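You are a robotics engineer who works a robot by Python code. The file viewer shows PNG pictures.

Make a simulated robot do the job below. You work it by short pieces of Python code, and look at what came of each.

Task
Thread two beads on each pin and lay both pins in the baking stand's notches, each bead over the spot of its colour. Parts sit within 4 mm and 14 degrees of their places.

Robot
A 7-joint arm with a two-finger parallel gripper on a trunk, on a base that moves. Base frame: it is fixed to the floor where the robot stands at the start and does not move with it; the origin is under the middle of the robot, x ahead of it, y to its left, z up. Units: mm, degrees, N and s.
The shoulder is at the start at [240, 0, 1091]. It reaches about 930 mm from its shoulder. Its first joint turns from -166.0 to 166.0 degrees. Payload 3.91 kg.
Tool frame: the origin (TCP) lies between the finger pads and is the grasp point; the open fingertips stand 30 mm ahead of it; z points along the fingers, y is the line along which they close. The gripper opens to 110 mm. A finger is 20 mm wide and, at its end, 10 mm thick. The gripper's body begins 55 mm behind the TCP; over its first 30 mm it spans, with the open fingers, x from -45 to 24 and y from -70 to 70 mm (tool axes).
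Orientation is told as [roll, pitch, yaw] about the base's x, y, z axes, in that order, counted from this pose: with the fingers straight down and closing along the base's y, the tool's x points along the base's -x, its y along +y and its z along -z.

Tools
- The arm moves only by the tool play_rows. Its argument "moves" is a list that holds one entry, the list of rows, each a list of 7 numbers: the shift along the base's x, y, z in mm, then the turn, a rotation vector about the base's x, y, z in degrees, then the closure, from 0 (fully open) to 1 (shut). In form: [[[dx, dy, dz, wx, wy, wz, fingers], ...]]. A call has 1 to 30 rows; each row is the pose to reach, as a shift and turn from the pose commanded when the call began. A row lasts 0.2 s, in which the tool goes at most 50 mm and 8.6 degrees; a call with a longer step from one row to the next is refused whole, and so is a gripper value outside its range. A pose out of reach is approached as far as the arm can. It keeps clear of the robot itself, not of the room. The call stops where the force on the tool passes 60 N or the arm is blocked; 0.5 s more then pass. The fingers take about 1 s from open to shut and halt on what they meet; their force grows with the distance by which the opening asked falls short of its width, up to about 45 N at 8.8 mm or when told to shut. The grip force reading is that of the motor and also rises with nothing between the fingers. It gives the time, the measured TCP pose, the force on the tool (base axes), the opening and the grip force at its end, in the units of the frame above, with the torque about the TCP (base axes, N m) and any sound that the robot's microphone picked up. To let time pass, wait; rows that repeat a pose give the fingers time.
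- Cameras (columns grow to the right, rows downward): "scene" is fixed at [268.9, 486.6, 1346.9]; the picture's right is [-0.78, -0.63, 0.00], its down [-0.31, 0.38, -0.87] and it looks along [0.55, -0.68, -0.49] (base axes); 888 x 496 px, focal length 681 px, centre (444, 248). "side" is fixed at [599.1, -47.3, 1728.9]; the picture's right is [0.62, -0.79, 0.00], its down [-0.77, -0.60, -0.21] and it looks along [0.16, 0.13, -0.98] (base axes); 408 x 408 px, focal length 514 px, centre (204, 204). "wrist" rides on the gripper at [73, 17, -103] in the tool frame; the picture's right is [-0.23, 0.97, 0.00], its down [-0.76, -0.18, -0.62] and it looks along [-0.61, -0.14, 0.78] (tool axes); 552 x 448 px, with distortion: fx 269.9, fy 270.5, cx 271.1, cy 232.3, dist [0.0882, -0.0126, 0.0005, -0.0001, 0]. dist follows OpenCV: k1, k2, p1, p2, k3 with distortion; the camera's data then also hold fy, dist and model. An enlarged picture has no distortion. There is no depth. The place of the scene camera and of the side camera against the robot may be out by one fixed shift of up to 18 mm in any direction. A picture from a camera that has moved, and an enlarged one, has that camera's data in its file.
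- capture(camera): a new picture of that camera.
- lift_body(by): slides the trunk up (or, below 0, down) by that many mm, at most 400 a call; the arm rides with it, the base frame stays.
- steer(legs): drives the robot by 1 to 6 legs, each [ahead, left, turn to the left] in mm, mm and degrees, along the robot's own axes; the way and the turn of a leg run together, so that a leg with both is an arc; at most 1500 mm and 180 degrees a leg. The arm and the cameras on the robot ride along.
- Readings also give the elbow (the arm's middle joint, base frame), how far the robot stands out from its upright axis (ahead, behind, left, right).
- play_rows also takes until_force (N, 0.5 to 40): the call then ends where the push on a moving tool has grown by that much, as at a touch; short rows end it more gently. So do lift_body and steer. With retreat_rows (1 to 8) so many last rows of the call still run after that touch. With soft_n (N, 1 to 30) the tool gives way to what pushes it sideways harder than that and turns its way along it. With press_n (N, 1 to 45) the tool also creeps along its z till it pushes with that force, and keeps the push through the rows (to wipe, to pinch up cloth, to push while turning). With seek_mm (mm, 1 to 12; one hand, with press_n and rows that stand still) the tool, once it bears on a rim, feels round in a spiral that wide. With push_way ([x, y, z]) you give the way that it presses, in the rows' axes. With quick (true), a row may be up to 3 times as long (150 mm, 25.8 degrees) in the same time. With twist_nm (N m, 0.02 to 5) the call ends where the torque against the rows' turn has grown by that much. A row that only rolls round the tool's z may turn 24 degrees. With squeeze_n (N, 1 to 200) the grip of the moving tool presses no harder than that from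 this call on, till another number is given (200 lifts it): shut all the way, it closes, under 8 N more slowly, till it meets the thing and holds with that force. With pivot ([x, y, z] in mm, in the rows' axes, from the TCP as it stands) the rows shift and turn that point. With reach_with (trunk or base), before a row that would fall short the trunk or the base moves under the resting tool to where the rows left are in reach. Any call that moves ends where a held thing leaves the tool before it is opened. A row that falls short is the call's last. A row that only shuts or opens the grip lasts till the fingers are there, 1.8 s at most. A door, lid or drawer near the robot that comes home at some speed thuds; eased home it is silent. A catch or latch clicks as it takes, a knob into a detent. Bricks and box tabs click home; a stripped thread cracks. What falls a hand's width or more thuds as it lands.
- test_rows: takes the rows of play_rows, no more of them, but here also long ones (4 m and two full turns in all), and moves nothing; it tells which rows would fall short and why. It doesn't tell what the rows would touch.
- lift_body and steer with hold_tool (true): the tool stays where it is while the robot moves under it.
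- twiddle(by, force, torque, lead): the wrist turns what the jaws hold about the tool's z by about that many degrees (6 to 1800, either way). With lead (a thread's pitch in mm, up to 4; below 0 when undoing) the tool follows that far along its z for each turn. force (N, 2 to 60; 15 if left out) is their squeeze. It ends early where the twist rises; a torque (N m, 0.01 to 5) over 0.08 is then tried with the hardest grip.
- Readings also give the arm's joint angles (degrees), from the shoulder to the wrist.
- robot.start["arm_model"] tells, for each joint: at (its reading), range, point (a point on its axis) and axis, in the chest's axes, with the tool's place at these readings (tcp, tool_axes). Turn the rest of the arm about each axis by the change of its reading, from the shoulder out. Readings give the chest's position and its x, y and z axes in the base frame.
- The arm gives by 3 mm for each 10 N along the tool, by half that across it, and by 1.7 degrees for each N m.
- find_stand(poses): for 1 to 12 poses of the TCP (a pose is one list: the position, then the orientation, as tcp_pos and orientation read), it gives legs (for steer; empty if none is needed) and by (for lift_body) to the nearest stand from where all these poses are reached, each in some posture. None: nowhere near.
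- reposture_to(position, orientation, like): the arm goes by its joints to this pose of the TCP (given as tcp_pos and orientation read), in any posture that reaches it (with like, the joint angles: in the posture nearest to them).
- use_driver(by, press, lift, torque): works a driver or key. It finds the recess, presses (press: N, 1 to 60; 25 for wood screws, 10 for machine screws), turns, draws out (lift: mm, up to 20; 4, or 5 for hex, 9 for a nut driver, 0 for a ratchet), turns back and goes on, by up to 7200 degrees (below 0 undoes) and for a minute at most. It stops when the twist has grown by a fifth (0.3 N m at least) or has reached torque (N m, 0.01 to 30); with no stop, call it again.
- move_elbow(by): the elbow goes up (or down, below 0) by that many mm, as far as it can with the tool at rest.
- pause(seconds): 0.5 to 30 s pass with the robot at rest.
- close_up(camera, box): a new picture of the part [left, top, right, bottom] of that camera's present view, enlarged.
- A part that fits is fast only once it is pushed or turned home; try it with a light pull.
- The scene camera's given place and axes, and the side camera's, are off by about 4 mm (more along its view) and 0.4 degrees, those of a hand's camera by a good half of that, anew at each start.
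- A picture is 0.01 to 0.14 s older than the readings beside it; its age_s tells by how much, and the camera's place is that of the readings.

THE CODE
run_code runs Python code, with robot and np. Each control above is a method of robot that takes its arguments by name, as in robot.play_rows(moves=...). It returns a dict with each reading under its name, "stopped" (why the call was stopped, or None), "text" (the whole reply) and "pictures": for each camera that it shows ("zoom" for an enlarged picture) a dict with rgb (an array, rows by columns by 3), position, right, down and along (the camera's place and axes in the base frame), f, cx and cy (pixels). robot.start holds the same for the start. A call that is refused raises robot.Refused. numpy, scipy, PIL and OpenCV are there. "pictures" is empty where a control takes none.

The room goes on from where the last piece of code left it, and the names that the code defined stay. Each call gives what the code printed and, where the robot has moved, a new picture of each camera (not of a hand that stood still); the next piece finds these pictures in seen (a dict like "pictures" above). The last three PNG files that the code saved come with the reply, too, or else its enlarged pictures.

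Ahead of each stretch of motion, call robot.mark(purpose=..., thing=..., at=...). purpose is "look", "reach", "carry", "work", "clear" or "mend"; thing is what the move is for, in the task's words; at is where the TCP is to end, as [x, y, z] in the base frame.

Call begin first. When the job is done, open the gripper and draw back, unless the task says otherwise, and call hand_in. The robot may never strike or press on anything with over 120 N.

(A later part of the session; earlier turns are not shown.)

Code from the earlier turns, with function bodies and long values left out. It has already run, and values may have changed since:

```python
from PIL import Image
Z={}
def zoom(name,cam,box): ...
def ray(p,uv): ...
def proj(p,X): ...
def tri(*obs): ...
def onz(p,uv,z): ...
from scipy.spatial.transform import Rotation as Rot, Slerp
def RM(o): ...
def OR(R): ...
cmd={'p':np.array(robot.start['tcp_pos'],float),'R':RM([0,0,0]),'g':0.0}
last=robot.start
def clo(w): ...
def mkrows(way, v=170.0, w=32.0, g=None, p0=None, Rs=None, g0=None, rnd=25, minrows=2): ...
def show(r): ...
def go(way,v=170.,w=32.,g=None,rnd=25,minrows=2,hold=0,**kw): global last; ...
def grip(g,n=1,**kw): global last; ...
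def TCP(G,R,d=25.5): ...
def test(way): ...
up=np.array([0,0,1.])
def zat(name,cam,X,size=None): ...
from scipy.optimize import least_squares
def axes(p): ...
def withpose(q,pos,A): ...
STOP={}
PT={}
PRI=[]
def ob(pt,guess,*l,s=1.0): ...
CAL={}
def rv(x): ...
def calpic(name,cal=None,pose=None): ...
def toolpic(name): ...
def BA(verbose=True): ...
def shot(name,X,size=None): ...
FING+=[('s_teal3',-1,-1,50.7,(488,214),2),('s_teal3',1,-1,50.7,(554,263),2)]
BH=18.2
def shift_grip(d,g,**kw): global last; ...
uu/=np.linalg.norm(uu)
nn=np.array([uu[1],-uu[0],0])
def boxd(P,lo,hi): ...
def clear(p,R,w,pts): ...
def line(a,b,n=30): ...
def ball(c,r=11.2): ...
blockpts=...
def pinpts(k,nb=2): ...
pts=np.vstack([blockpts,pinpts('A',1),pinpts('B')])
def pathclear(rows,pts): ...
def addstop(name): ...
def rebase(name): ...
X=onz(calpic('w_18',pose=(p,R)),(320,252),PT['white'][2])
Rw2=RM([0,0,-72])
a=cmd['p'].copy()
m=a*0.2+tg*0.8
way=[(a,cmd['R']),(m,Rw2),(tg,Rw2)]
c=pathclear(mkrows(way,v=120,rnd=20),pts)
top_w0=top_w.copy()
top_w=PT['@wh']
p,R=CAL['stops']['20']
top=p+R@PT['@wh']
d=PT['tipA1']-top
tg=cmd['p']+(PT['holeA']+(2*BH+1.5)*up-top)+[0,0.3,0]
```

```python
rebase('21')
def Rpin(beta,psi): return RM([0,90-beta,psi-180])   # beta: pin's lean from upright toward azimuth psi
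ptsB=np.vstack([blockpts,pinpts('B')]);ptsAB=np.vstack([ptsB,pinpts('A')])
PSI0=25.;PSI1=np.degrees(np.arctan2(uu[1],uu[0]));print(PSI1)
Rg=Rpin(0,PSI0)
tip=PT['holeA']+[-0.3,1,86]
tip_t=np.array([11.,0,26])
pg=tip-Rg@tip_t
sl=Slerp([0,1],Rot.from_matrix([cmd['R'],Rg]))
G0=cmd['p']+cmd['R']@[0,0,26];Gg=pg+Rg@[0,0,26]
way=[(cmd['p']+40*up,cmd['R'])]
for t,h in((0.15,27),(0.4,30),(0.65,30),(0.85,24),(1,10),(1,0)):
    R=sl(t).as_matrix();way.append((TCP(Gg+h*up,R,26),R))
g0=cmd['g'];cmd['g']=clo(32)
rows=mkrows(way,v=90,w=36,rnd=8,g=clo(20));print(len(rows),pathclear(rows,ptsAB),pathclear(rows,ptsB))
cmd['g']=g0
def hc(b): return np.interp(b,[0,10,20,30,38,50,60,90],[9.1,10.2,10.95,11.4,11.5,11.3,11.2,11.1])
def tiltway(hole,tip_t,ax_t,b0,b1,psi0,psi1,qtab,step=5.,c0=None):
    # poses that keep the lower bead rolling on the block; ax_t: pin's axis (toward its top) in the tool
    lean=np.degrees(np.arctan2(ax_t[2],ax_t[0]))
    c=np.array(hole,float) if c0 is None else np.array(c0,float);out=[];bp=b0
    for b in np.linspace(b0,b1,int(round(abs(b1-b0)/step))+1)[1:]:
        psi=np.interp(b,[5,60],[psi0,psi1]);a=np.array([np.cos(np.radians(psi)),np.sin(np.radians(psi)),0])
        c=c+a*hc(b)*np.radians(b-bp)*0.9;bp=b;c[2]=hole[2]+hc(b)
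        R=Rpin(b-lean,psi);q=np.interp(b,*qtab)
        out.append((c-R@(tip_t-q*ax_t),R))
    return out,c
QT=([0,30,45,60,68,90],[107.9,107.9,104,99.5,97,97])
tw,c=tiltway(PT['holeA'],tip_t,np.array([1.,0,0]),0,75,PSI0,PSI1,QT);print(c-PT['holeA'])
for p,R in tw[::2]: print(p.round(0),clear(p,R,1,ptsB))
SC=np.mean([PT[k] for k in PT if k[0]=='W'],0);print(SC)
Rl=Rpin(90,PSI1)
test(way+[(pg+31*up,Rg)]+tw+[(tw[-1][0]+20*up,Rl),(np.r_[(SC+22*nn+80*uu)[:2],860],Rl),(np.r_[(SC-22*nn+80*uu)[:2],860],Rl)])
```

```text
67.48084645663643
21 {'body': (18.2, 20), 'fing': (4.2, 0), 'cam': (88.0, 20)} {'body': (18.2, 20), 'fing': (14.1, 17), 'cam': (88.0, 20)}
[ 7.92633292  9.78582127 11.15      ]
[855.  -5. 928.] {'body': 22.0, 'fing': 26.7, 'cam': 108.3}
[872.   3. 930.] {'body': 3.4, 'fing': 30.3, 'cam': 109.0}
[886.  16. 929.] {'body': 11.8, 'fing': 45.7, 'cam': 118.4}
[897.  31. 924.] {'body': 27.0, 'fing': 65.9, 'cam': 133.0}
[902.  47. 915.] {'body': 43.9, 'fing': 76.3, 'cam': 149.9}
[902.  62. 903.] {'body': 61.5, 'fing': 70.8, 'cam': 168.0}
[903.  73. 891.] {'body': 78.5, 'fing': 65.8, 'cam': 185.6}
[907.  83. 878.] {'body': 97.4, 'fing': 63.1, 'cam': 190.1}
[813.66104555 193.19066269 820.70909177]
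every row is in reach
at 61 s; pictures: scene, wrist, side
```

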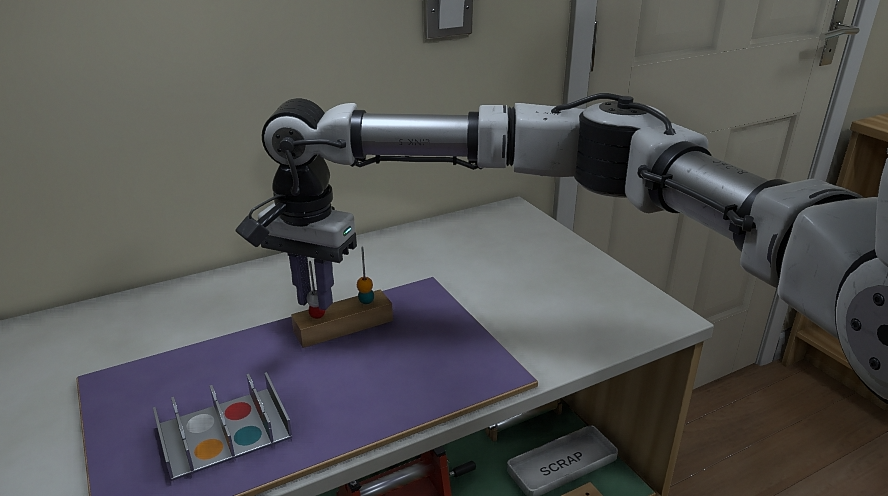

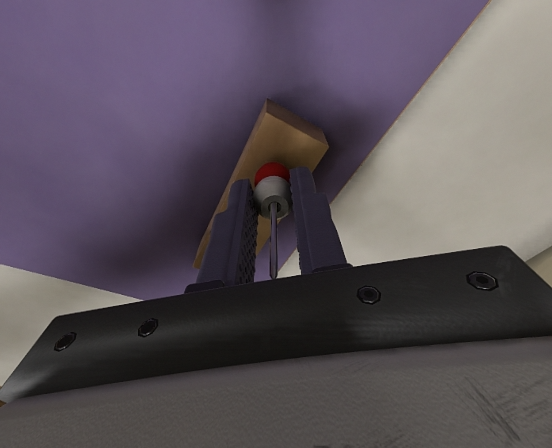

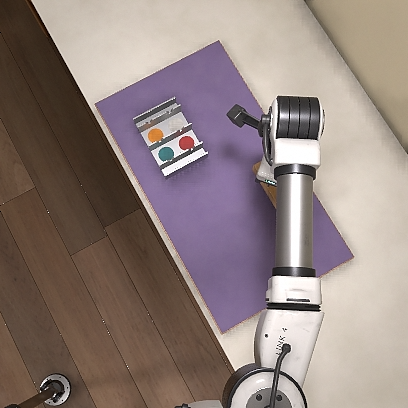

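```python
def tiltway(hole,tip_t,ax_t,b0,b1,psitab,qtab,step=5.,c0=None,roll=0.8):
    lean=np.degrees(np.arctan2(ax_t[2],ax_t[0]))
    c=np.array(hole,float) if c0 is None else np.array(c0,float);out=[];bp=b0
    for b in np.linspace(b0,b1,int(round(abs(b1-b0)/step))+1)[1:]:
        psi=np.interp(b,*psitab);a=np.array([np.cos(np.radians(psi)),np.sin(np.radians(psi)),0])
        c=c+a*hc(b)*np.radians(b-bp)*roll;bp=b;c[2]=hole[2]+hc(b)
        R=Rpin(b-lean,psi);q=np.interp(b,*qtab)
        out.append((c-R@(tip_t-q*ax_t),R))
    return out,c
PSI0=8.;PSITAB=([22,80],[PSI0,60])
Rg=Rpin(0,PSI0);pg=tip-Rg@tip_t
tw,c=tiltway(PT['holeA'],tip_t,np.array([1.,0,0]),0,75,PSITAB,QT);print((c-PT['holeA'])@uu,(c-PT['holeA'])@nn)
print([min(clear(p,R,1,ptsB).values()) for p,R in tw])
print([int(np.linalg.norm(p-205*R[:,2]-[240,0,1091])) for p,R in tw])
way=[(cmd['p']+40*up,cmd['R'])];Gg=pg+Rg@[0,0,26]
for t,h in((0.12,27),(0.4,30),(0.65,30),(0.85,24),(1,10),(1,0)):
    R=RM([0,90*t,-72+(PSI0-180+72)*t]);way.append((TCP(Gg+h*up,R,26),R))
g0=cmd['g'];cmd['g']=clo(34)
rows=mkrows(way,v=90,w=34,rnd=8,g=clo(20));print(len(rows),pathclear(rows,ptsAB),pathclear(rows,ptsB))
cmd['g']=g0
test(way+[(pg+31*up,Rg)]+tw+[(tw[-1][0]+20*up,Rl),(np.r_[(SC+22*nn+80*uu)[:2],860],Rl)])
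```

```text
8.395711827958781 7.245379896478069
[38.1, 31.3, 24.9, 19.0, 11.1, 10.9, 19.2, 28.5, 36.3, 44.6, 54.0, 63.8, 60.8, 58.7, 57.8]
[436, 441, 449, 460, 474, 492, 512, 532, 553, 573, 592, 609, 625, 640, 653]
25 {'body': (21.8, 0), 'fing': (5.2, 0), 'cam': (89.1, 0)} {'body': (24.0, 0), 'fing': (23.3, 0), 'cam': (104.5, 24)}
would fall short: row 17, 19, 20, 21, 22, 23, 24, 25 (row 17: joint 2 at its end (1 is at the shoulder); short by 8.0 mm and 5.0 degrees; another posture of the arm reaches the last pose; with reach_with the robot looks for a place from which the rows are in reach)
at 61 s; pictures: scene, wrist, side
```

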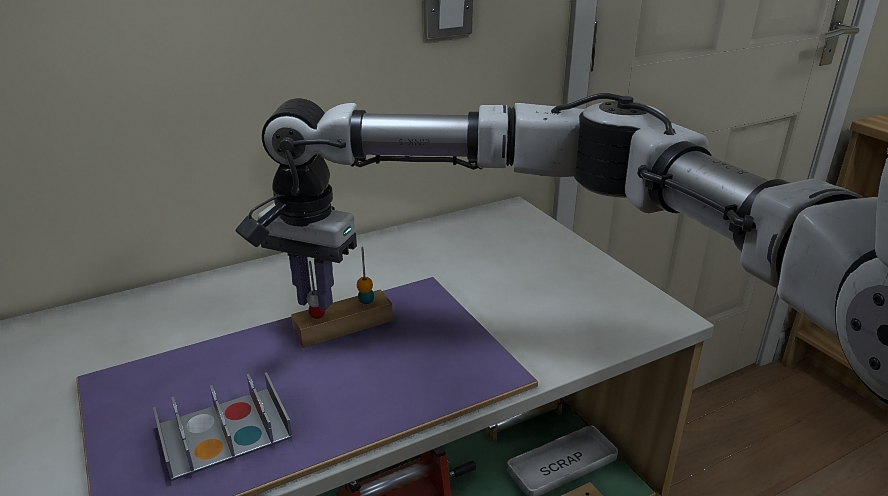

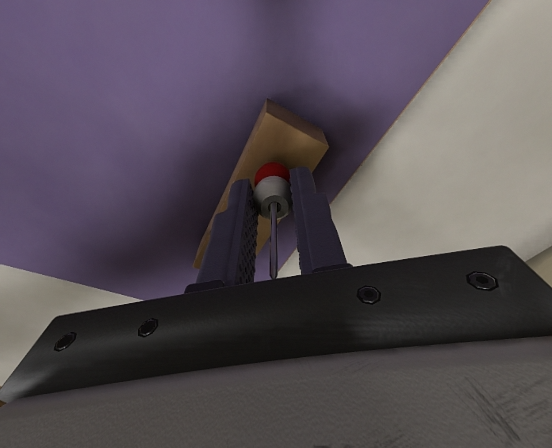

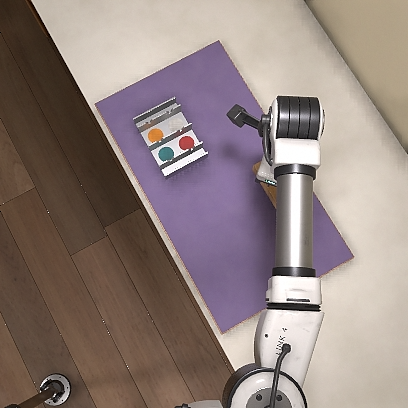

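```python
AM=robot.start['arm_model']
def fk(q,chest=np.array([139.9,0.1,1090.6])):
    T=np.eye(4);pts_=[]
    for i in range(7):
        ax=np.array(AM['axis'][i]);ax=ax/np.linalg.norm(ax);pt=np.array(AM['point'][i])
        pts_.append((T@np.r_[pt,1])[:3]+chest)
        Rj=rv(ax*(q[i]-AM['at'][i]));M=np.eye(4);M[:3,:3]=Rj;M[:3,3]=pt-Rj@pt;T=T@M
    return (T@np.r_[AM['tcp'],1])[:3]+chest,T[:3,:3]@np.array(AM['tool_axes']).T,pts_
print(fk(last['joint angles'])[0],last['tcp_pos'])
def ik(p,R,q0,ez):
    def f(q):
        a,B,P=fk(q);return np.r_[a-p,3*Rot.from_matrix(B@R.T).as_rotvec(degrees=True),0.3*(P[3][2]-ez)]
    s=least_squares(f,q0);return s.x,s.cost
q0=np.array(last['joint angles'])
for hole in ('holeA','holeB'):
  for al,psi in ((90,25),(90,35),(90,67),(80,25),(80,35),(70,25),(70,35),(90,100)):
    for ez in (1080,1020,940):
        q=q0.copy()
        for t in (0.33,0.66,1):
            R=RM([0,al*t,-72+(psi-180+72)*t]);q,c_=ik(TCP(PT[hole]+75*up,R,26),R,q,ez)
        print(hole,al,psi,ez,q.round(0),round(c_,1))
```

```text
[868.7949047    4.03908882 868.40010263] [869.6, 3.4, 869.9]
holeA 90 25 1080 [  63.   91. -122.  109.  -58.  -38.  -35.] 0.0
holeA 90 25 1020 [  68.   81. -114.  109.  -57.  -28.  -47.] 0.0
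holeA 90 25 940 [  73.   67. -104.  109.  -44.  -16.  -73.] 0.0
holeA 90 35 1080 [  64.   91. -121.  104.  -84.  -31.  -11.] 0.0
holeA 90 35 1020 [  69.   81. -112.  104.  -92.  -19.  -12.] 0.0
holeA 90 35 940 [  73.   66. -102.  104. -128.   -5.   12.] 0.0
holeA 90 67 1080 [  54.   91. -124.   76.   36.   56. -130.] 0.0
holeA 90 67 1020 [  59.   80. -108.   76.   12.   51. -116.] 0.0
holeA 90 67 940 [ 62.  65. -89.  76. -21.  52. -96.] 0.0
holeA 80 25 1080 [  66.   91. -115.  112.  -36.  -26.  -57.] 0.0
holeA 80 25 1020 [  70.   80. -107.  112.  -20.  -20.  -82.] 0.0
holeA 80 25 940 [  73.   66.  -99.  112. -168.   19.   54.] 0.0
holeA 80 35 1080 [  67.   91. -114.  106.  -72.  -14.  -23.] 0.0
holeA 80 35 1020 [  70.   80. -106.  106.  -46.   -5.  -58.] 0.0
holeA 80 35 940 [  73.   66.  -96.  106. -110.   11.   -5.] 0.0
holeA 70 25 1080 [  67.   90. -108.  113. -174.   21.   84.] 0.0
holeA 70 25 1020 [  69.   80. -101.  113. -157.   24.   57.] 0.0
holeA 70 25 940 [  71.   65.  -92.  113. -142.   31.   31.] 0.0
holeA 70 35 1080 [  68.   90. -108.  107. -154.    6.   60.] 0.0
holeA 70 35 1020 [  70.   80. -100.  107. -118.   14.   16.] 0.0
holeA 70 35 940 [  71.   65.  -90.  107. -113.   28.   -1.] 0.0
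holeA 90 100 1080 [  19.   89. -180.   29.   75.  112. -123.] 124.1
holeA 90 100 1020 [  19.   83. -180.   17.   78.  114. -117.] 32.0
holeA 90 100 940 [ 19.  63.  -0.  23. -92. 116. -95.] 61.2
holeB 90 25 1080 [  73.   91. -122.  111.  -72.  -34.  -25.] 0.0
holeB 90 25 1020 [  78.   81. -114.  111.  -73.  -22.  -32.] 0.0
holeB 90 25 940 [  83.   67. -105.  111.  -63.   -8.  -54.] 0.0
holeB 90 35 1080 [  73.   91. -121.  104.   79.   30. -177.] 0.0
holeB 90 35 1020 [  78.   81. -112.  104.   62.   19. -168.] 0.0
holeB 90 35 940 [  82.   66. -102.  104.    1.   11. -117.] 0.0
holeB 90 67 1080 [  60.   91. -124.   75.   31.   62. -127.] 0.0
holeB 90 67 1020 [  66.   80. -108.   75.    8.   58. -114.] 0.0
holeB 90 67 940 [ 68.  65. -89.  75. -21.  60. -96.] 0.0
holeB 80 25 1080 [  76.   91. -115.  113.  -50.  -19.  -45.] 0.0
holeB 80 25 1020 [  80.   80. -108.  113.  -26.  -12.  -78.] 0.0
holeB 80 25 940 [  83.   66.  -99.  113. -145.   13.   30.] 0.0
holeB 80 35 1080 [  76.   91. -114.  107. -107.  -13.   10.] 0.0
holeB 80 35 1020 [  79.   80. -106.  107.   14.    5. -119.] 0.0
holeB 80 35 940 [ 82.  66. -96. 107. -76.  15. -40.] 0.0
holeB 70 25 1080 [  77.   90. -108.  114.    9.  -14. -103.] 0.0
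holeB 70 25 1020 [  79.   80. -102.  114. -142.   18.   41.] 0.0
holeB 70 25 940 [  81.   66.  -93.  114. -128.   28.   15.] 0.0
holeB 70 35 1080 [  77.   90. -108.  108.  -60.    4.  -36.] 0.0
holeB 70 35 1020 [  79.   80. -100.  108.  -87.   14.  -17.] 0.0
holeB 70 35 940 [ 80.  65. -90. 108. -96.  29. -18.] 0.0
holeB 90 100 1080 [  25.   89. -180.   29.   71.  117. -125.] 117.3
holeB 90 100 1020 [  24.   83. -180.   18.   75.  119. -119.] 26.9
holeB 90 100 940 [ 25.  63.  -0.  23. -93. 122. -95.] 55.0
at 61 s; pictures: none, as the robot has not moved
```

```python
ptsA=np.vstack([blockpts,pinpts('A')])
PSI0=75.;PSITAB=([0,50],[PSI0,104])
tip=PT['holeB']+[0,0,86]
Rg=Rpin(0,PSI0);pg=tip-Rg@tip_t
tw,c=tiltway(PT['holeB'],tip_t,np.array([1.,0,0]),0,75,PSITAB,QT);print((c-PT['holeB'])@uu,(c-PT['holeB'])@nn)
print([min(clear(p,R,1,ptsA).values()) for p,R in tw])
way=[(cmd['p']+45*up,cmd['R'])];Gg=pg+Rg@[0,0,26];Ga=PT['holeA']+75*up
for t,s,h in((0.1,0,32),(0.35,0.35,36),(0.62,0.75,36),(0.85,1,28),(1,1,10),(1,1,0)):
    R=RM([0,90*t,-72+(PSI0-180+72)*t]);way.append((TCP(Ga+(Gg-Ga)*s+h*up,R,26),R))
g0=cmd['g'];cmd['g']=clo(34)
rows=mkrows(way,v=90,w=34,rnd=8,g=clo(20));print(len(rows),pathclear(rows,ptsAB),pathclear(rows,ptsB))
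cmd['g']=g0
q=q0.copy()
for p,R in way+tw[::2]:
    q,c_=ik(p,R,q,1070);print(q.round(0))
test(way+[(pg+31*up,Rg)]+tw+[(tw[-1][0]+20*up,Rpin(93,104)),(np.r_[(SC-22*nn+80*uu)[:2],860],Rl)])
```

```text
10.062585813409452 -5.386614139888911
[57.5, 48.8, 40.2, 31.8, 24.5, 20.0, 20.5, 22.5, 20.5, 22.6, 22.6, 22.6, 22.8, 19.5, 19.1]
20 {'body': (21.9, 0), 'fing': (5.1, 0), 'cam': (89.1, 0)} {'body': (24.1, 0), 'fing': (10.0, 16), 'cam': (129.5, 19)}
[ 34.  86. -79.  70. -98.  99. -73.]
[ 34.  85. -71.  66. -94. 102. -73.]
[ 43.  85. -76.  63. -70.  92. -74.]
[ 54.  87. -90.  64. -38.  78. -84.]
[  59.   88. -106.   66.   -4.   70. -102.]
[  57.   90. -122.   66.   24.   72. -120.]
[  56.   90. -124.   65.   26.   73. -122.]
[  58.   89. -112.   67.   10.   70. -111.]
[  56.   88. -105.   65.   -7.   72. -101.]
[ 53.  88. -99.  64. -22.  75. -93.]
[ 50.  87. -94.  64. -36.  79. -88.]
[ 47.  87. -90.  67. -48.  83. -85.]
[ 46.  87. -88.  71. -59.  84. -80.]
[ 45.  86. -88.  76. -70.  84. -74.]
[ 43.  87. -88.  80. -80.  85. -67.]
every row is in reach
at 61 s; pictures: scene, wrist, side
```

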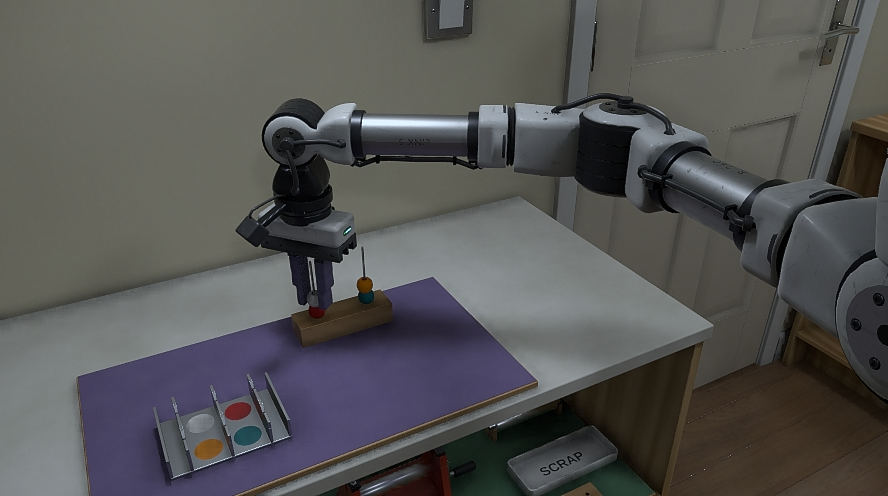

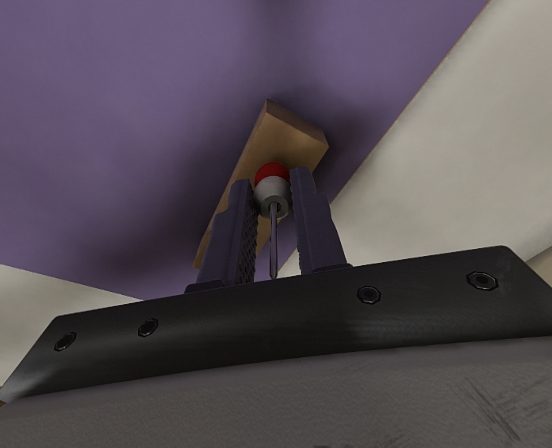

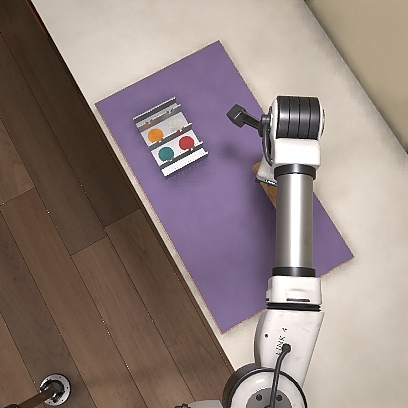

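```python
tB=onz(calpic('s_20'),(756.3,176),905.2);print(tB,tB-PT['holeB'])
dl=(tB-tip)*0.87;dl[2]=0
way=way[:3]+[(p+dl,R) for p,R in way[3:]]
robot.mark(purpose='clear',thing='white bead',at=[float(x) for x in cmd['p']])
grip(clo(34))
robot.mark(purpose='reach',thing='right pin',at=[float(x) for x in way[-1][0]])
r=go(way,v=90,w=32,rnd=8,g=clo(20),hold=2)
addstop('22')
shot('w_22',tB-22*up,3);shot('s_22',tB-35*up);shot('d_22',tB-30*up)
for n in('w_22','s_22','d_22'): print(n,proj(calpic(n),tB).round(1))
```

```text
[844.4 -62.9 905.2] [ 1.56630486 -0.4256239  86.07426027]
{'stopped': None, 'clock': 62.4, 'tcp_pos': [869.6, 3.4, 870.0], 'orientation': [-0.2, -0.1, -72.3], 'contact_force': [-0.5, -0.8, 0.7], 'wrist_torque': [0.03, 0.01, 0.0], 'gripper_width': 34.2, 'grip_force': 0.2, 'joint angles': [34.7, 87.8, -89.6, 70.1, -92.1, 89.8, -72.4], 'elbow': [555.4, -177.0, 1077.8]}
{'stopped': None, 'clock': 67.1, 'tcp_pos': [836.3, -88.5, 893.5], 'orientation': [-81.7, 89.6, 173.3], 'contact_force': [-0.6, 0.4, -0.2], 'wrist_torque': [0.02, -0.02, 0.0], 'gripper_width': 21.1, 'grip_force': 0.0, 'joint angles': [55.7, 50.4, -56.1, 65.0, -51.0, 81.3, -82.6], 'elbow': [429.9, -219.8, 876.1]}
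code38:7: UserWarning: Gimbal lock detected. Setting third angle to zero since it is not possible to uniquely determine all angles.
  r=go(way,v=90,w=32,rnd=8,g=clo(20),hold=2)
cmd [837.5 -88.  894.1] [105.  90.   0.]
22 read [836.3, -88.5, 893.5] cam [836.3 -86.  894.6] cmd [837.5 -88.  894.1] [-86.81  89.69 168.09]
w_22 f 818.1 expected at [277.5 222.5]
s_22 f 4071.8 expected at [443.1 248.4]
d_22 f 3081.6 expected at [201.  205.2]
w_22 [254.3 114.2]
s_22 [433.3 110.1]
d_22 [221.5 185.6]
at 67 s; pictures: scene, wrist, side, w_22.png, s_22.png, d_22.png
```

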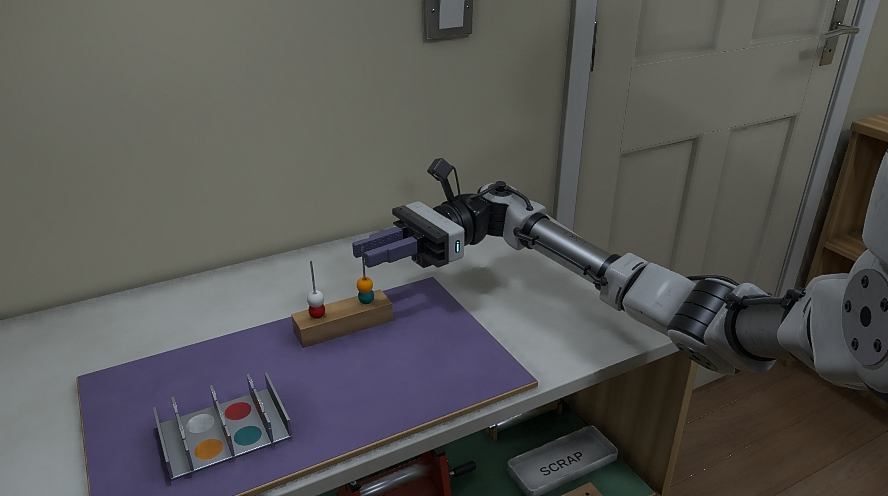

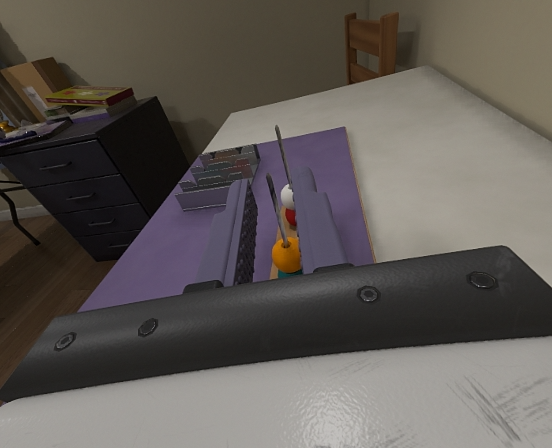

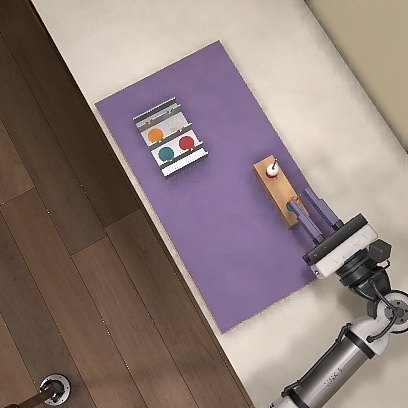

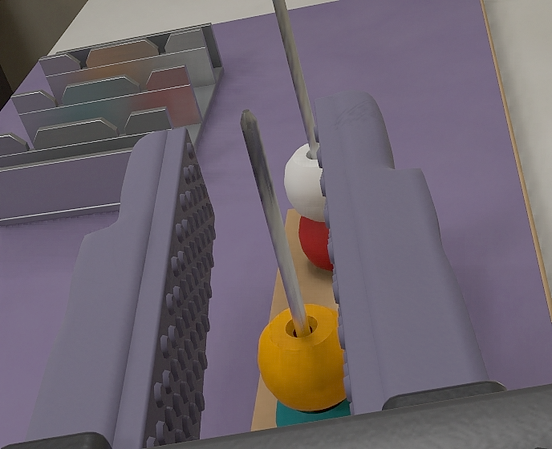

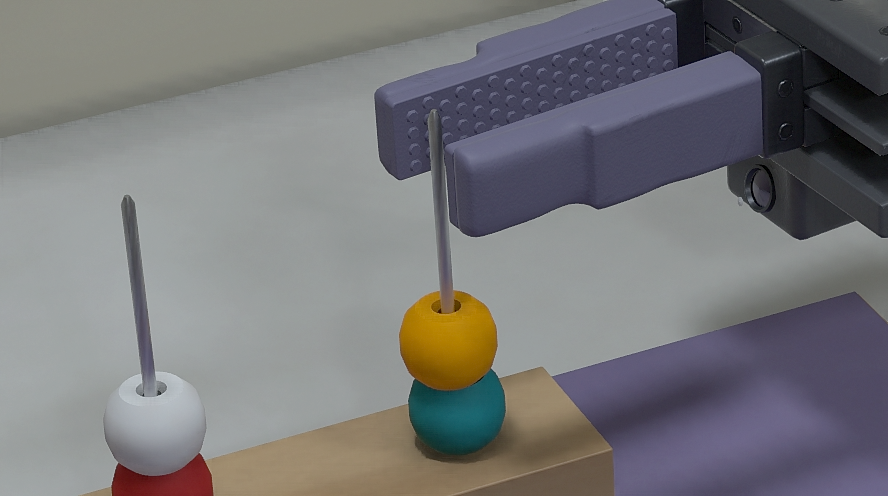

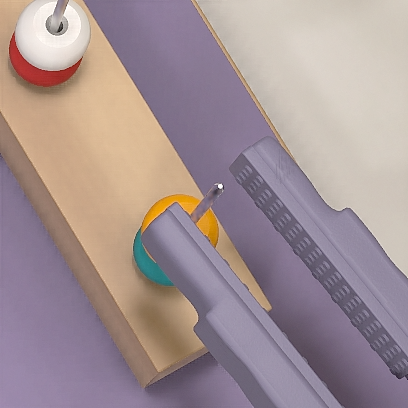

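```python
import warnings;warnings.filterwarnings('ignore')
ob('tipB2',tB,('w_22',(246,111.5)),('s_22',(433.3,110)),('d_22',(219.7,185.8)))
PRI.append(lambda P:[(P['tipB2'][2]-P['tipB0'][2])/0.1])
FING+=[('s_22',1,1,20.5,(391,107),2),('s_22',-1,1,20.5,(399,180),2),('d_22',1,1,20.5,(243,152),1.5),('d_22',-1,1,20.5,(229.5,169),1.5),('d_22',1,-1,20.5,(177,202),1.5)]
BA(False);rebase('22')
p,R=CAL['stops']['22']
print(R.round(4))
print('tip',PT['tipB2'],R.T@(PT['tipB2']-p),'hole',PT['holeB'],R.T@(PT['holeB']-p),CAL['wp'],CAL['fg'])
```

```text
cost 24.0 big []
stop 20 [868.1   5.4 940.4] [-2.300e-01  1.000e-02 -7.184e+01]
stop 21 [869.6   3.8 869.5] [-2.600e-01  2.000e-02 -7.185e+01]
stop 22 [836.9 -87.8 893.5] [-85.49  89.69 169.41]
[[ 5.400e-03  9.655e-01  2.605e-01]
 [-1.000e-03 -2.605e-01  9.655e-01]
 [ 1.000e+00 -5.500e-03 -4.000e-04]]
tip [843.79523851 -62.46165256 905.61333589] [1.21063172e+01 4.41266295e-03 2.62073681e+01] hole [842.61569271 -62.386508   819.36327589] [-74.14888634  -0.6816531   26.0099054 ] [ 0.02767813 -1.12566786  2.09263228] [-0.34803187  0.351317  ]
at 67 s; pictures: none, as the robot has not moved
```

```python
grip(1.0,squeeze_n=30)
shot('w_23',tB-22*up,3);shot('s_23',tB-35*up);shot('d_23',tB-30*up)
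```

```text
{'stopped': None, 'clock': 68.8, 'tcp_pos': [836.1, -88.5, 893.6], 'orientation': [-80.9, 89.6, 174.0], 'contact_force': [-0.2, 0.7, 1.4], 'wrist_torque': [0.01, -0.01, 0.03], 'gripper_width': 1.4, 'grip_force': 27.7, 'joint angles': [55.7, 50.5, -56.2, 65.1, -51.0, 81.3, -82.5], 'elbow': [429.9, -219.8, 876.1]}
w_23 f 818.4 expected at [275.5 225.2]
s_23 f 4071.8 expected at [443.1 248.4]
d_23 f 3081.6 expected at [201.  205.2]
at 69 s; pictures: scene, wrist, side, w_23.png, s_23.png, d_23.png
```

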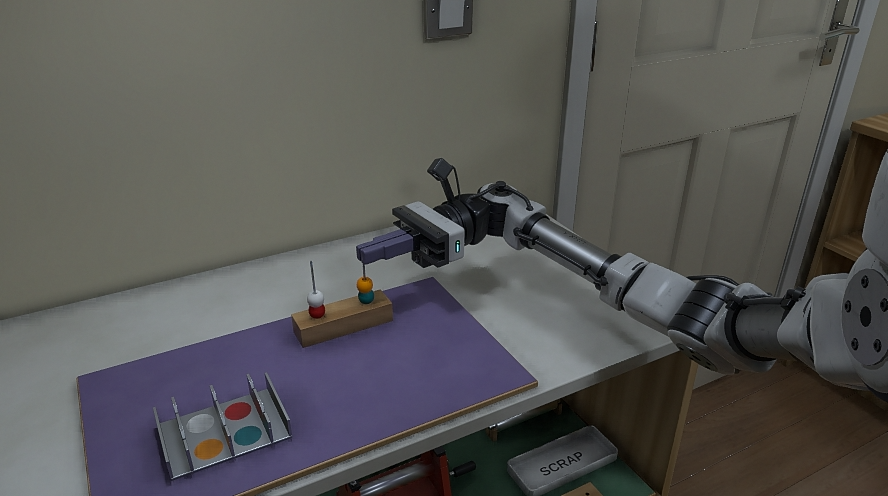

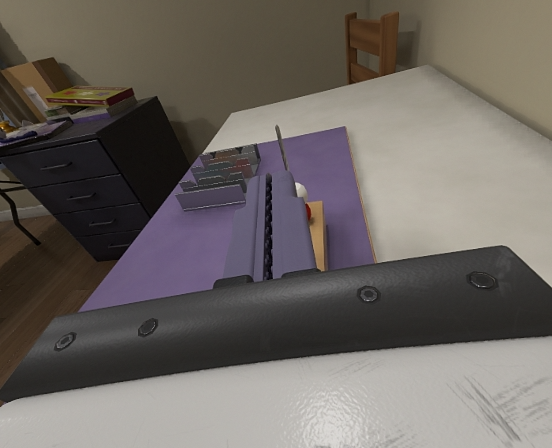

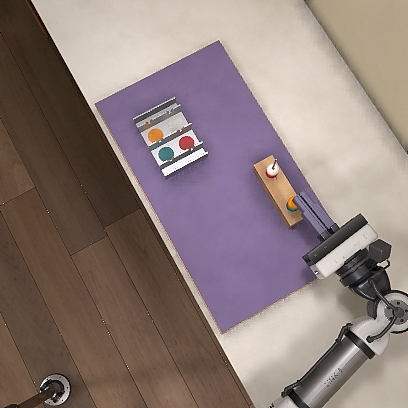

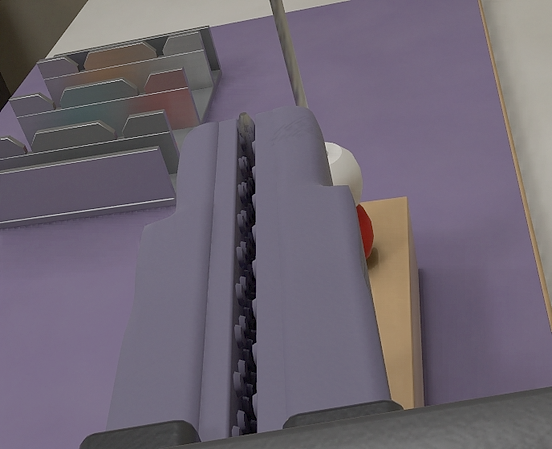

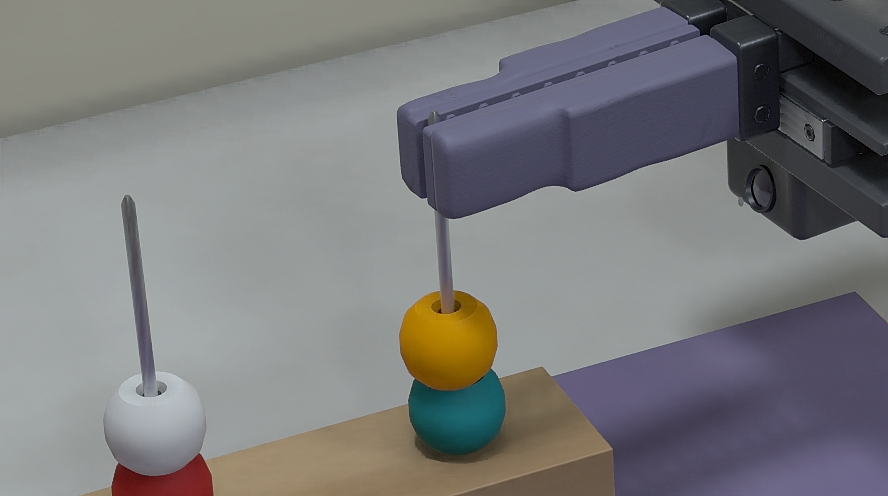

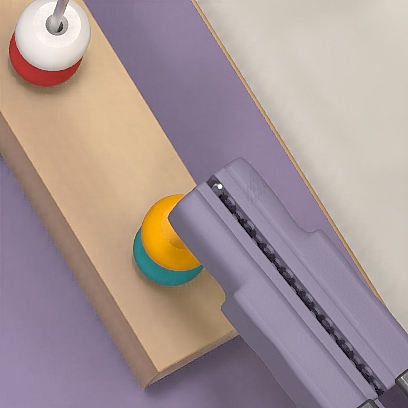

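```python
tg=cmd['p']+31*up
robot.mark(purpose='work',thing='right pin out of its block',at=[float(x) for x in tg])
r=go([(tg,cmd['R'])],v=25,hold=1,until_force=6)
addstop('24')
shot('s_24',PT['holeB']+58*up);shot('d_24',tB-30*up)
for n in('s_24','d_24'): print(n,proj(calpic(n),PT['tipB2']+31*up).round(1))
```

```text
{'stopped': None, 'clock': 71.0, 'tcp_pos': [836.6, -89.6, 925.7], 'orientation': [-78.0, 89.7, 176.9], 'contact_force': [-0.1, 0.0, -0.1], 'wrist_torque': [0.0, 0.03, 0.0], 'gripper_width': 1.8, 'grip_force': 29.1, 'joint angles': [56.4, 52.1, -55.4, 67.9, -50.5, 80.5, -78.9], 'elbow': [426.2, -230.8, 884.9]}
cmd [836.9 -87.8 924.5] [-85.49  89.69 169.41]
24 read [836.6, -89.6, 925.7] cam [838.2 -88.1 925.3] cmd [836.9 -87.8 924.5] [-90.56  89.69 164.34]
s_24 f 4071.8 expected at [445.3 248.4]
d_24 f 3081.6 expected at [201.  205.2]
s_24 [425.1   8.8]
d_24 [242.  158.8]
at 71 s; pictures: scene, wrist, side, s_24.png, d_24.png
```

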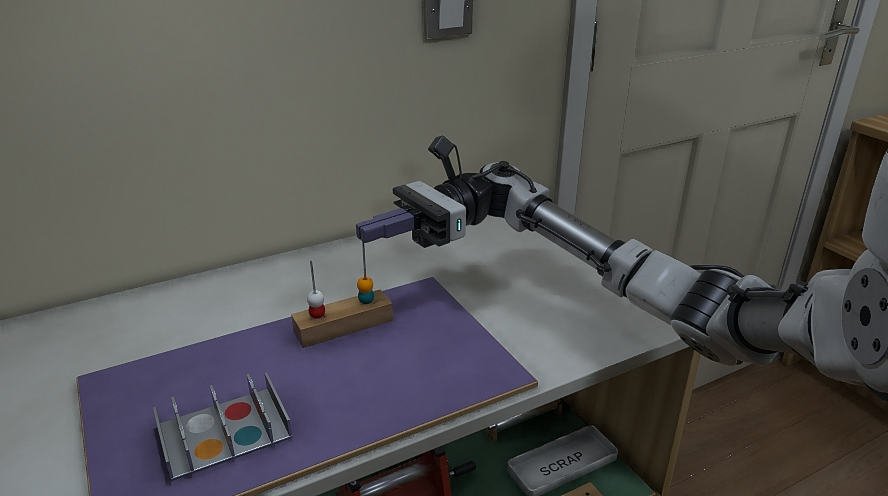

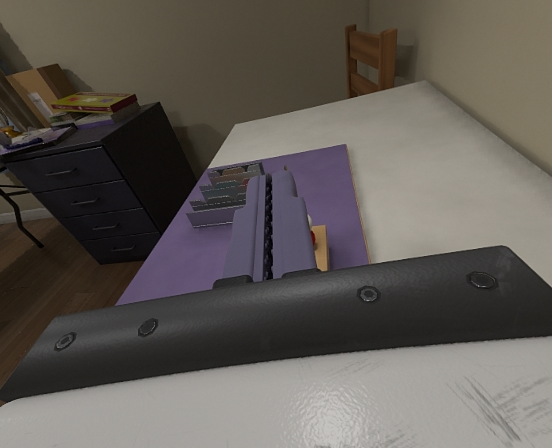

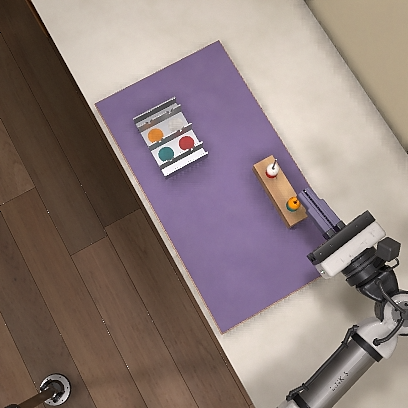

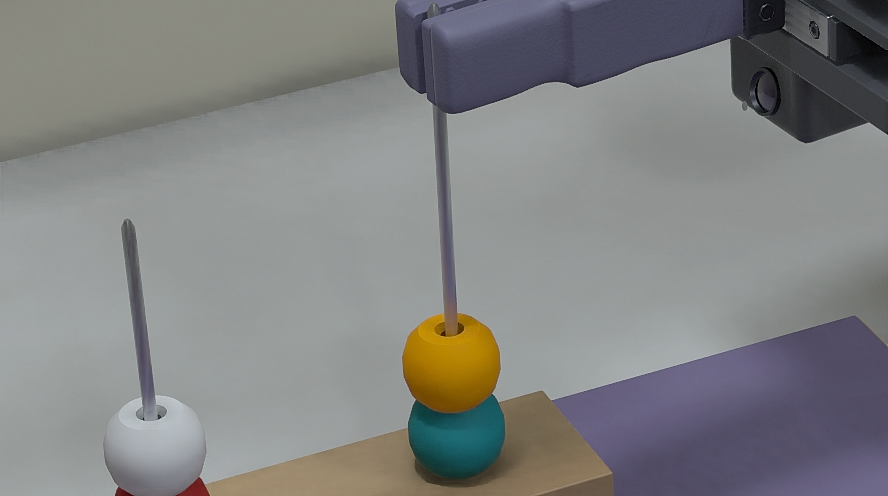

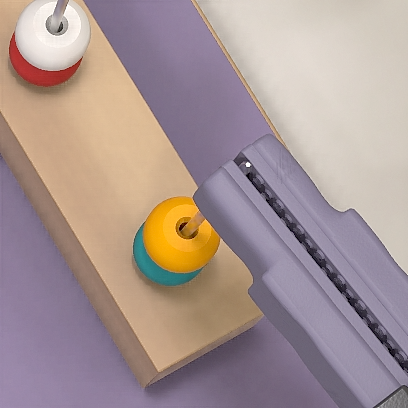

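```python
T1,e=tri((calpic('s_24'),(433,4.5)),(calpic('d_24'),(248,163.5)));print(T1,e,T1-PT['tipB2'])
O1,e=tri((calpic('s_24'),(449.3,328.5)),(calpic('d_24'),(186.7,228.3)));print(O1,e,O1-PT['holeB'])
def plane(q,a,b):
    o,d1=ray(q,a);_,d2=ray(q,b);n=np.cross(d1,d2);return o,n/np.linalg.norm(n)
im=Z['s_24']['rgb'].astype(float)
for y in (125,160,200,250,300):
    row=im[y-2:y+3,420:470].mean(0);bg=np.linspace(row[:4].mean(0),row[-4:].mean(0),50);m=np.abs(row-bg).sum(1)
    idx=np.where(m>0.3*m.max())[0];print(y,420+idx[0],420+idx[-1],420+(idx[0]+idx[-1])/2)
a=np.hstack([Z['s_24']['rgb'][0:120,390:510],Z['s_24']['rgb'][290:410,390:510],Z['d_24']['rgb'][140:260,150:270]])
Image.fromarray((255*(a/255.)**0.6).astype(np.uint8)).resize((1440,480),Image.BICUBIC).save('cmp.png')
```

```text
[843.6 -64.5 936.9] [0.1, 0.1] [-0.19523851 -2.03834744 31.28666411]
[843.  -62.7 855.7] [0.1, 0.1] [ 0.38430729 -0.313492   36.33672411]
125 434 446 440.0
160 436 448 442.0
200 438 450 444.0
250 441 453 447.0
300 443 456 449.5
at 71 s; pictures: cmp.png
```

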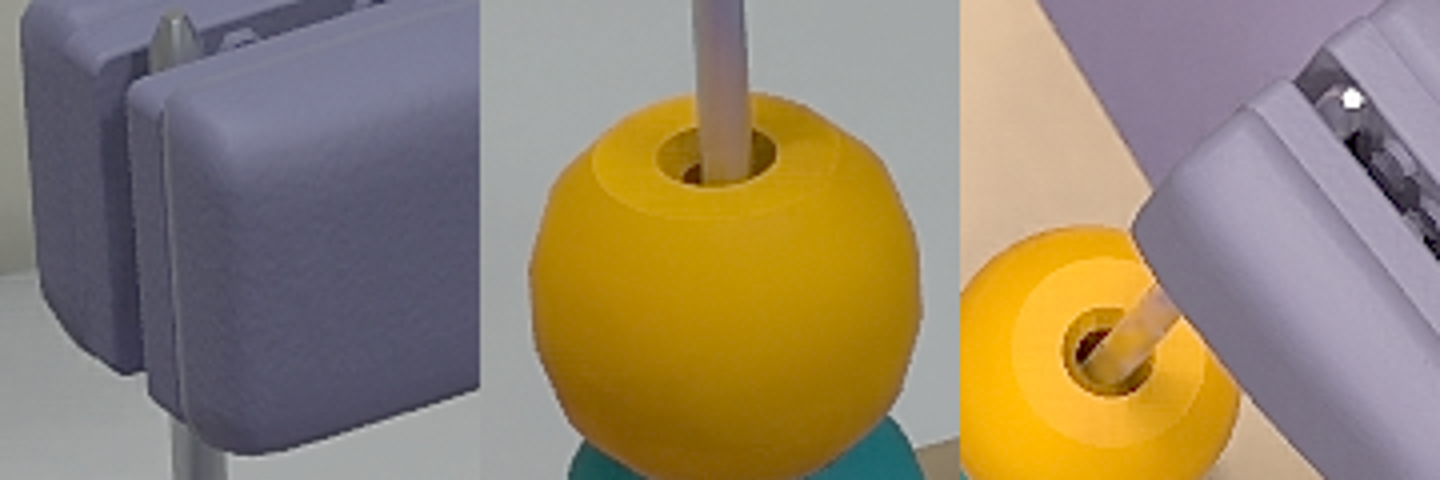

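```python
R=STOP['24'][1];tip_t=np.array([11.9,0,26.2]);cmd['p']=T1-R@tip_t;cmd['R']=R
ax=T1-np.array([842.9,-63.1,855.7]);ax/=np.linalg.norm(ax);ax_t=R.T@ax;print(cmd['p'],ax_t)
ax_t[1]=0
QT=([0,30,45,60,68,90],[108.4,108,104,99.5,97,97])
c0=T1-108.4*ax
tw,c40=tiltway(PT['holeB'],tip_t,ax_t,-1,40,PSITAB,QT,c0=c0)
robot.mark(purpose='work',thing='right pin, tipped over on the block',at=[float(x) for x in tw[-1][0]])
r=go(tw,v=24,w=15,rnd=1,hold=1,until_force=6)
addstop('25')
shot('s_25',c40+cmd['R']@ax_t*45);shot('d_25',c40+cmd['R']@ax_t*50)
for n in('s_25','d_25'): print(n,proj(calpic(n),cmd['p']+cmd['R']@tip_t).round(1),proj(calpic(n),c40).round(1),proj(calpic(n),c40+cmd['R']@ax_t*27.3).round(1))
```

```text
[836.71356383 -89.77820643 924.99876995] [ 0.99987008  0.0073517  -0.01434465]
{'stopped': None, 'clock': 75.4, 'tcp_pos': [836.5, -16.4, 920.7], 'orientation': [0.2, 49.1, -81.6], 'contact_force': [-0.6, 0.5, -0.7], 'wrist_torque': [-0.01, 0.0, -0.01], 'gripper_width': 1.8, 'grip_force': 29.4, 'joint angles': [45.6, 72.8, -68.3, 65.8, -66.3, 93.0, -77.4], 'elbow': [507.4, -226.2, 998.2]}
cmd [837.1 -16.8 919.6] [  0.    49.18 -81.8 ]
25 read [836.5, -16.4, 920.7] cam [838.7 -14.  921. ] cmd [837.1 -16.8 919.6] [  0.29  49.13 -81.56]
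s_25 f 4071.8 expected at [444.6 244.5]
d_25 f 3081.6 expected at [202.5 206. ]
s_25 [310.8 139.6] [532.1 313.5] [479.  271.8]
d_25 [110.  109.5] [280.7 293.6] [239.1 248.7]
at 75 s; pictures: scene, wrist, side, s_25.png, d_25.png
```

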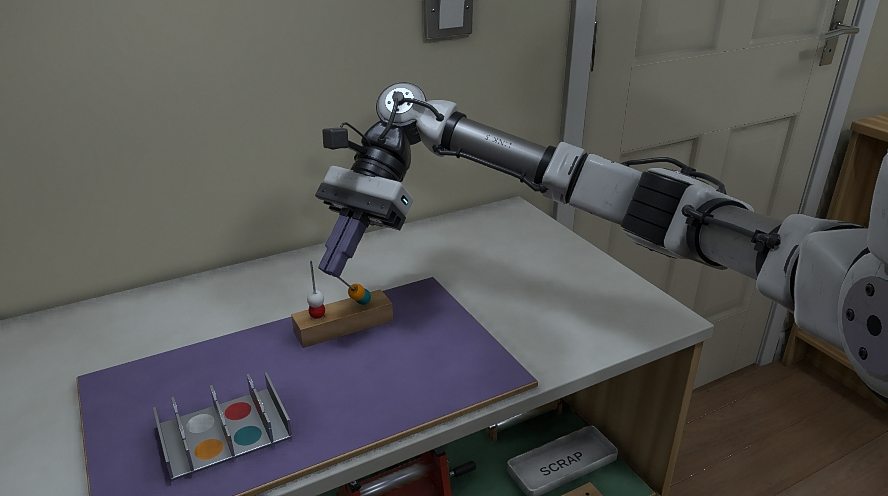

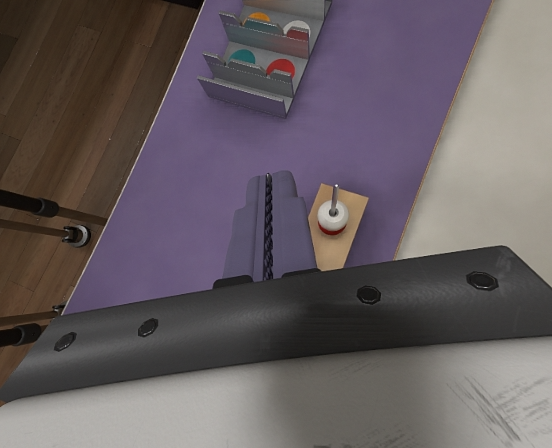

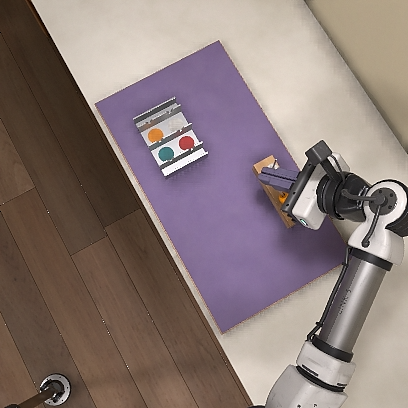

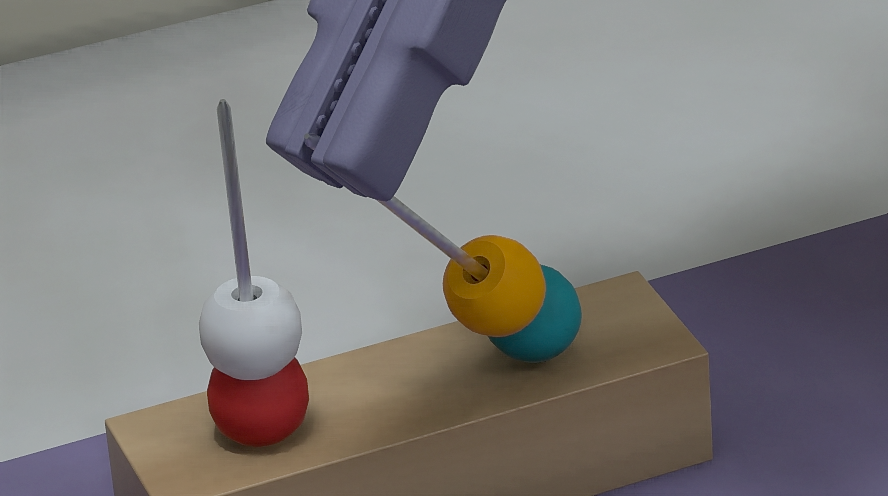

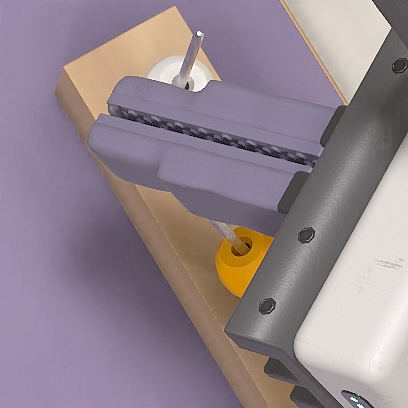

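```python
QT=([0,30,45,60,68,74,90],[108.4,108,104,99,96,94,94])
tw,c78=tiltway(PT['holeB'],tip_t,ax_t,40,80,PSITAB,QT,c0=c40,roll=0.6)
robot.mark(purpose='work',thing='right pin, tipped over on the block',at=[float(x) for x in tw[-1][0]])
r=go(tw,v=24,w=15,rnd=1,hold=1,until_force=6)
addstop('26')
shot('s_26',c78+cmd['R']@ax_t*35);shot('d_26',c78+cmd['R']@ax_t*30)
for n in('s_26','d_26'): print(n,proj(calpic(n),cmd['p']+cmd['R']@tip_t).round(1),proj(calpic(n),c78).round(1),proj(calpic(n),c78+cmd['R']@ax_t*27.3).round(1))
```

```text
{'stopped': None, 'clock': 79.0, 'tcp_pos': [823.5, 24.3, 871.6], 'orientation': [0.1, 9.2, -76.1], 'contact_force': [0.5, -0.1, -0.4], 'wrist_torque': [0.03, -0.01, -0.01], 'gripper_width': 1.8, 'grip_force': 29.1, 'joint angles': [41.2, 83.0, -84.4, 81.5, -89.6, 90.4, -63.9], 'elbow': [533.6, -208.4, 1049.3]}
cmd [823.2  22.5 870.8] [  0.     9.18 -76.  ]
26 read [823.5, 24.3, 871.6] cam [823.9  25.2 870.3] cmd [823.2  22.5 870.8] [ 5.00e-02  9.21e+00 -7.61e+01]
s_26 f 4071.8 expected at [445.4 249.2]
d_26 f 3081.6 expected at [205.7 203.5]
s_26 [289.6 351.6] [527.3 193.5] [462.7 236.5]
d_26 [ 12.5 113.5] [295.9 251.4] [214.1 211.6]
at 79 s; pictures: scene, wrist, side, s_26.png, d_26.png
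```

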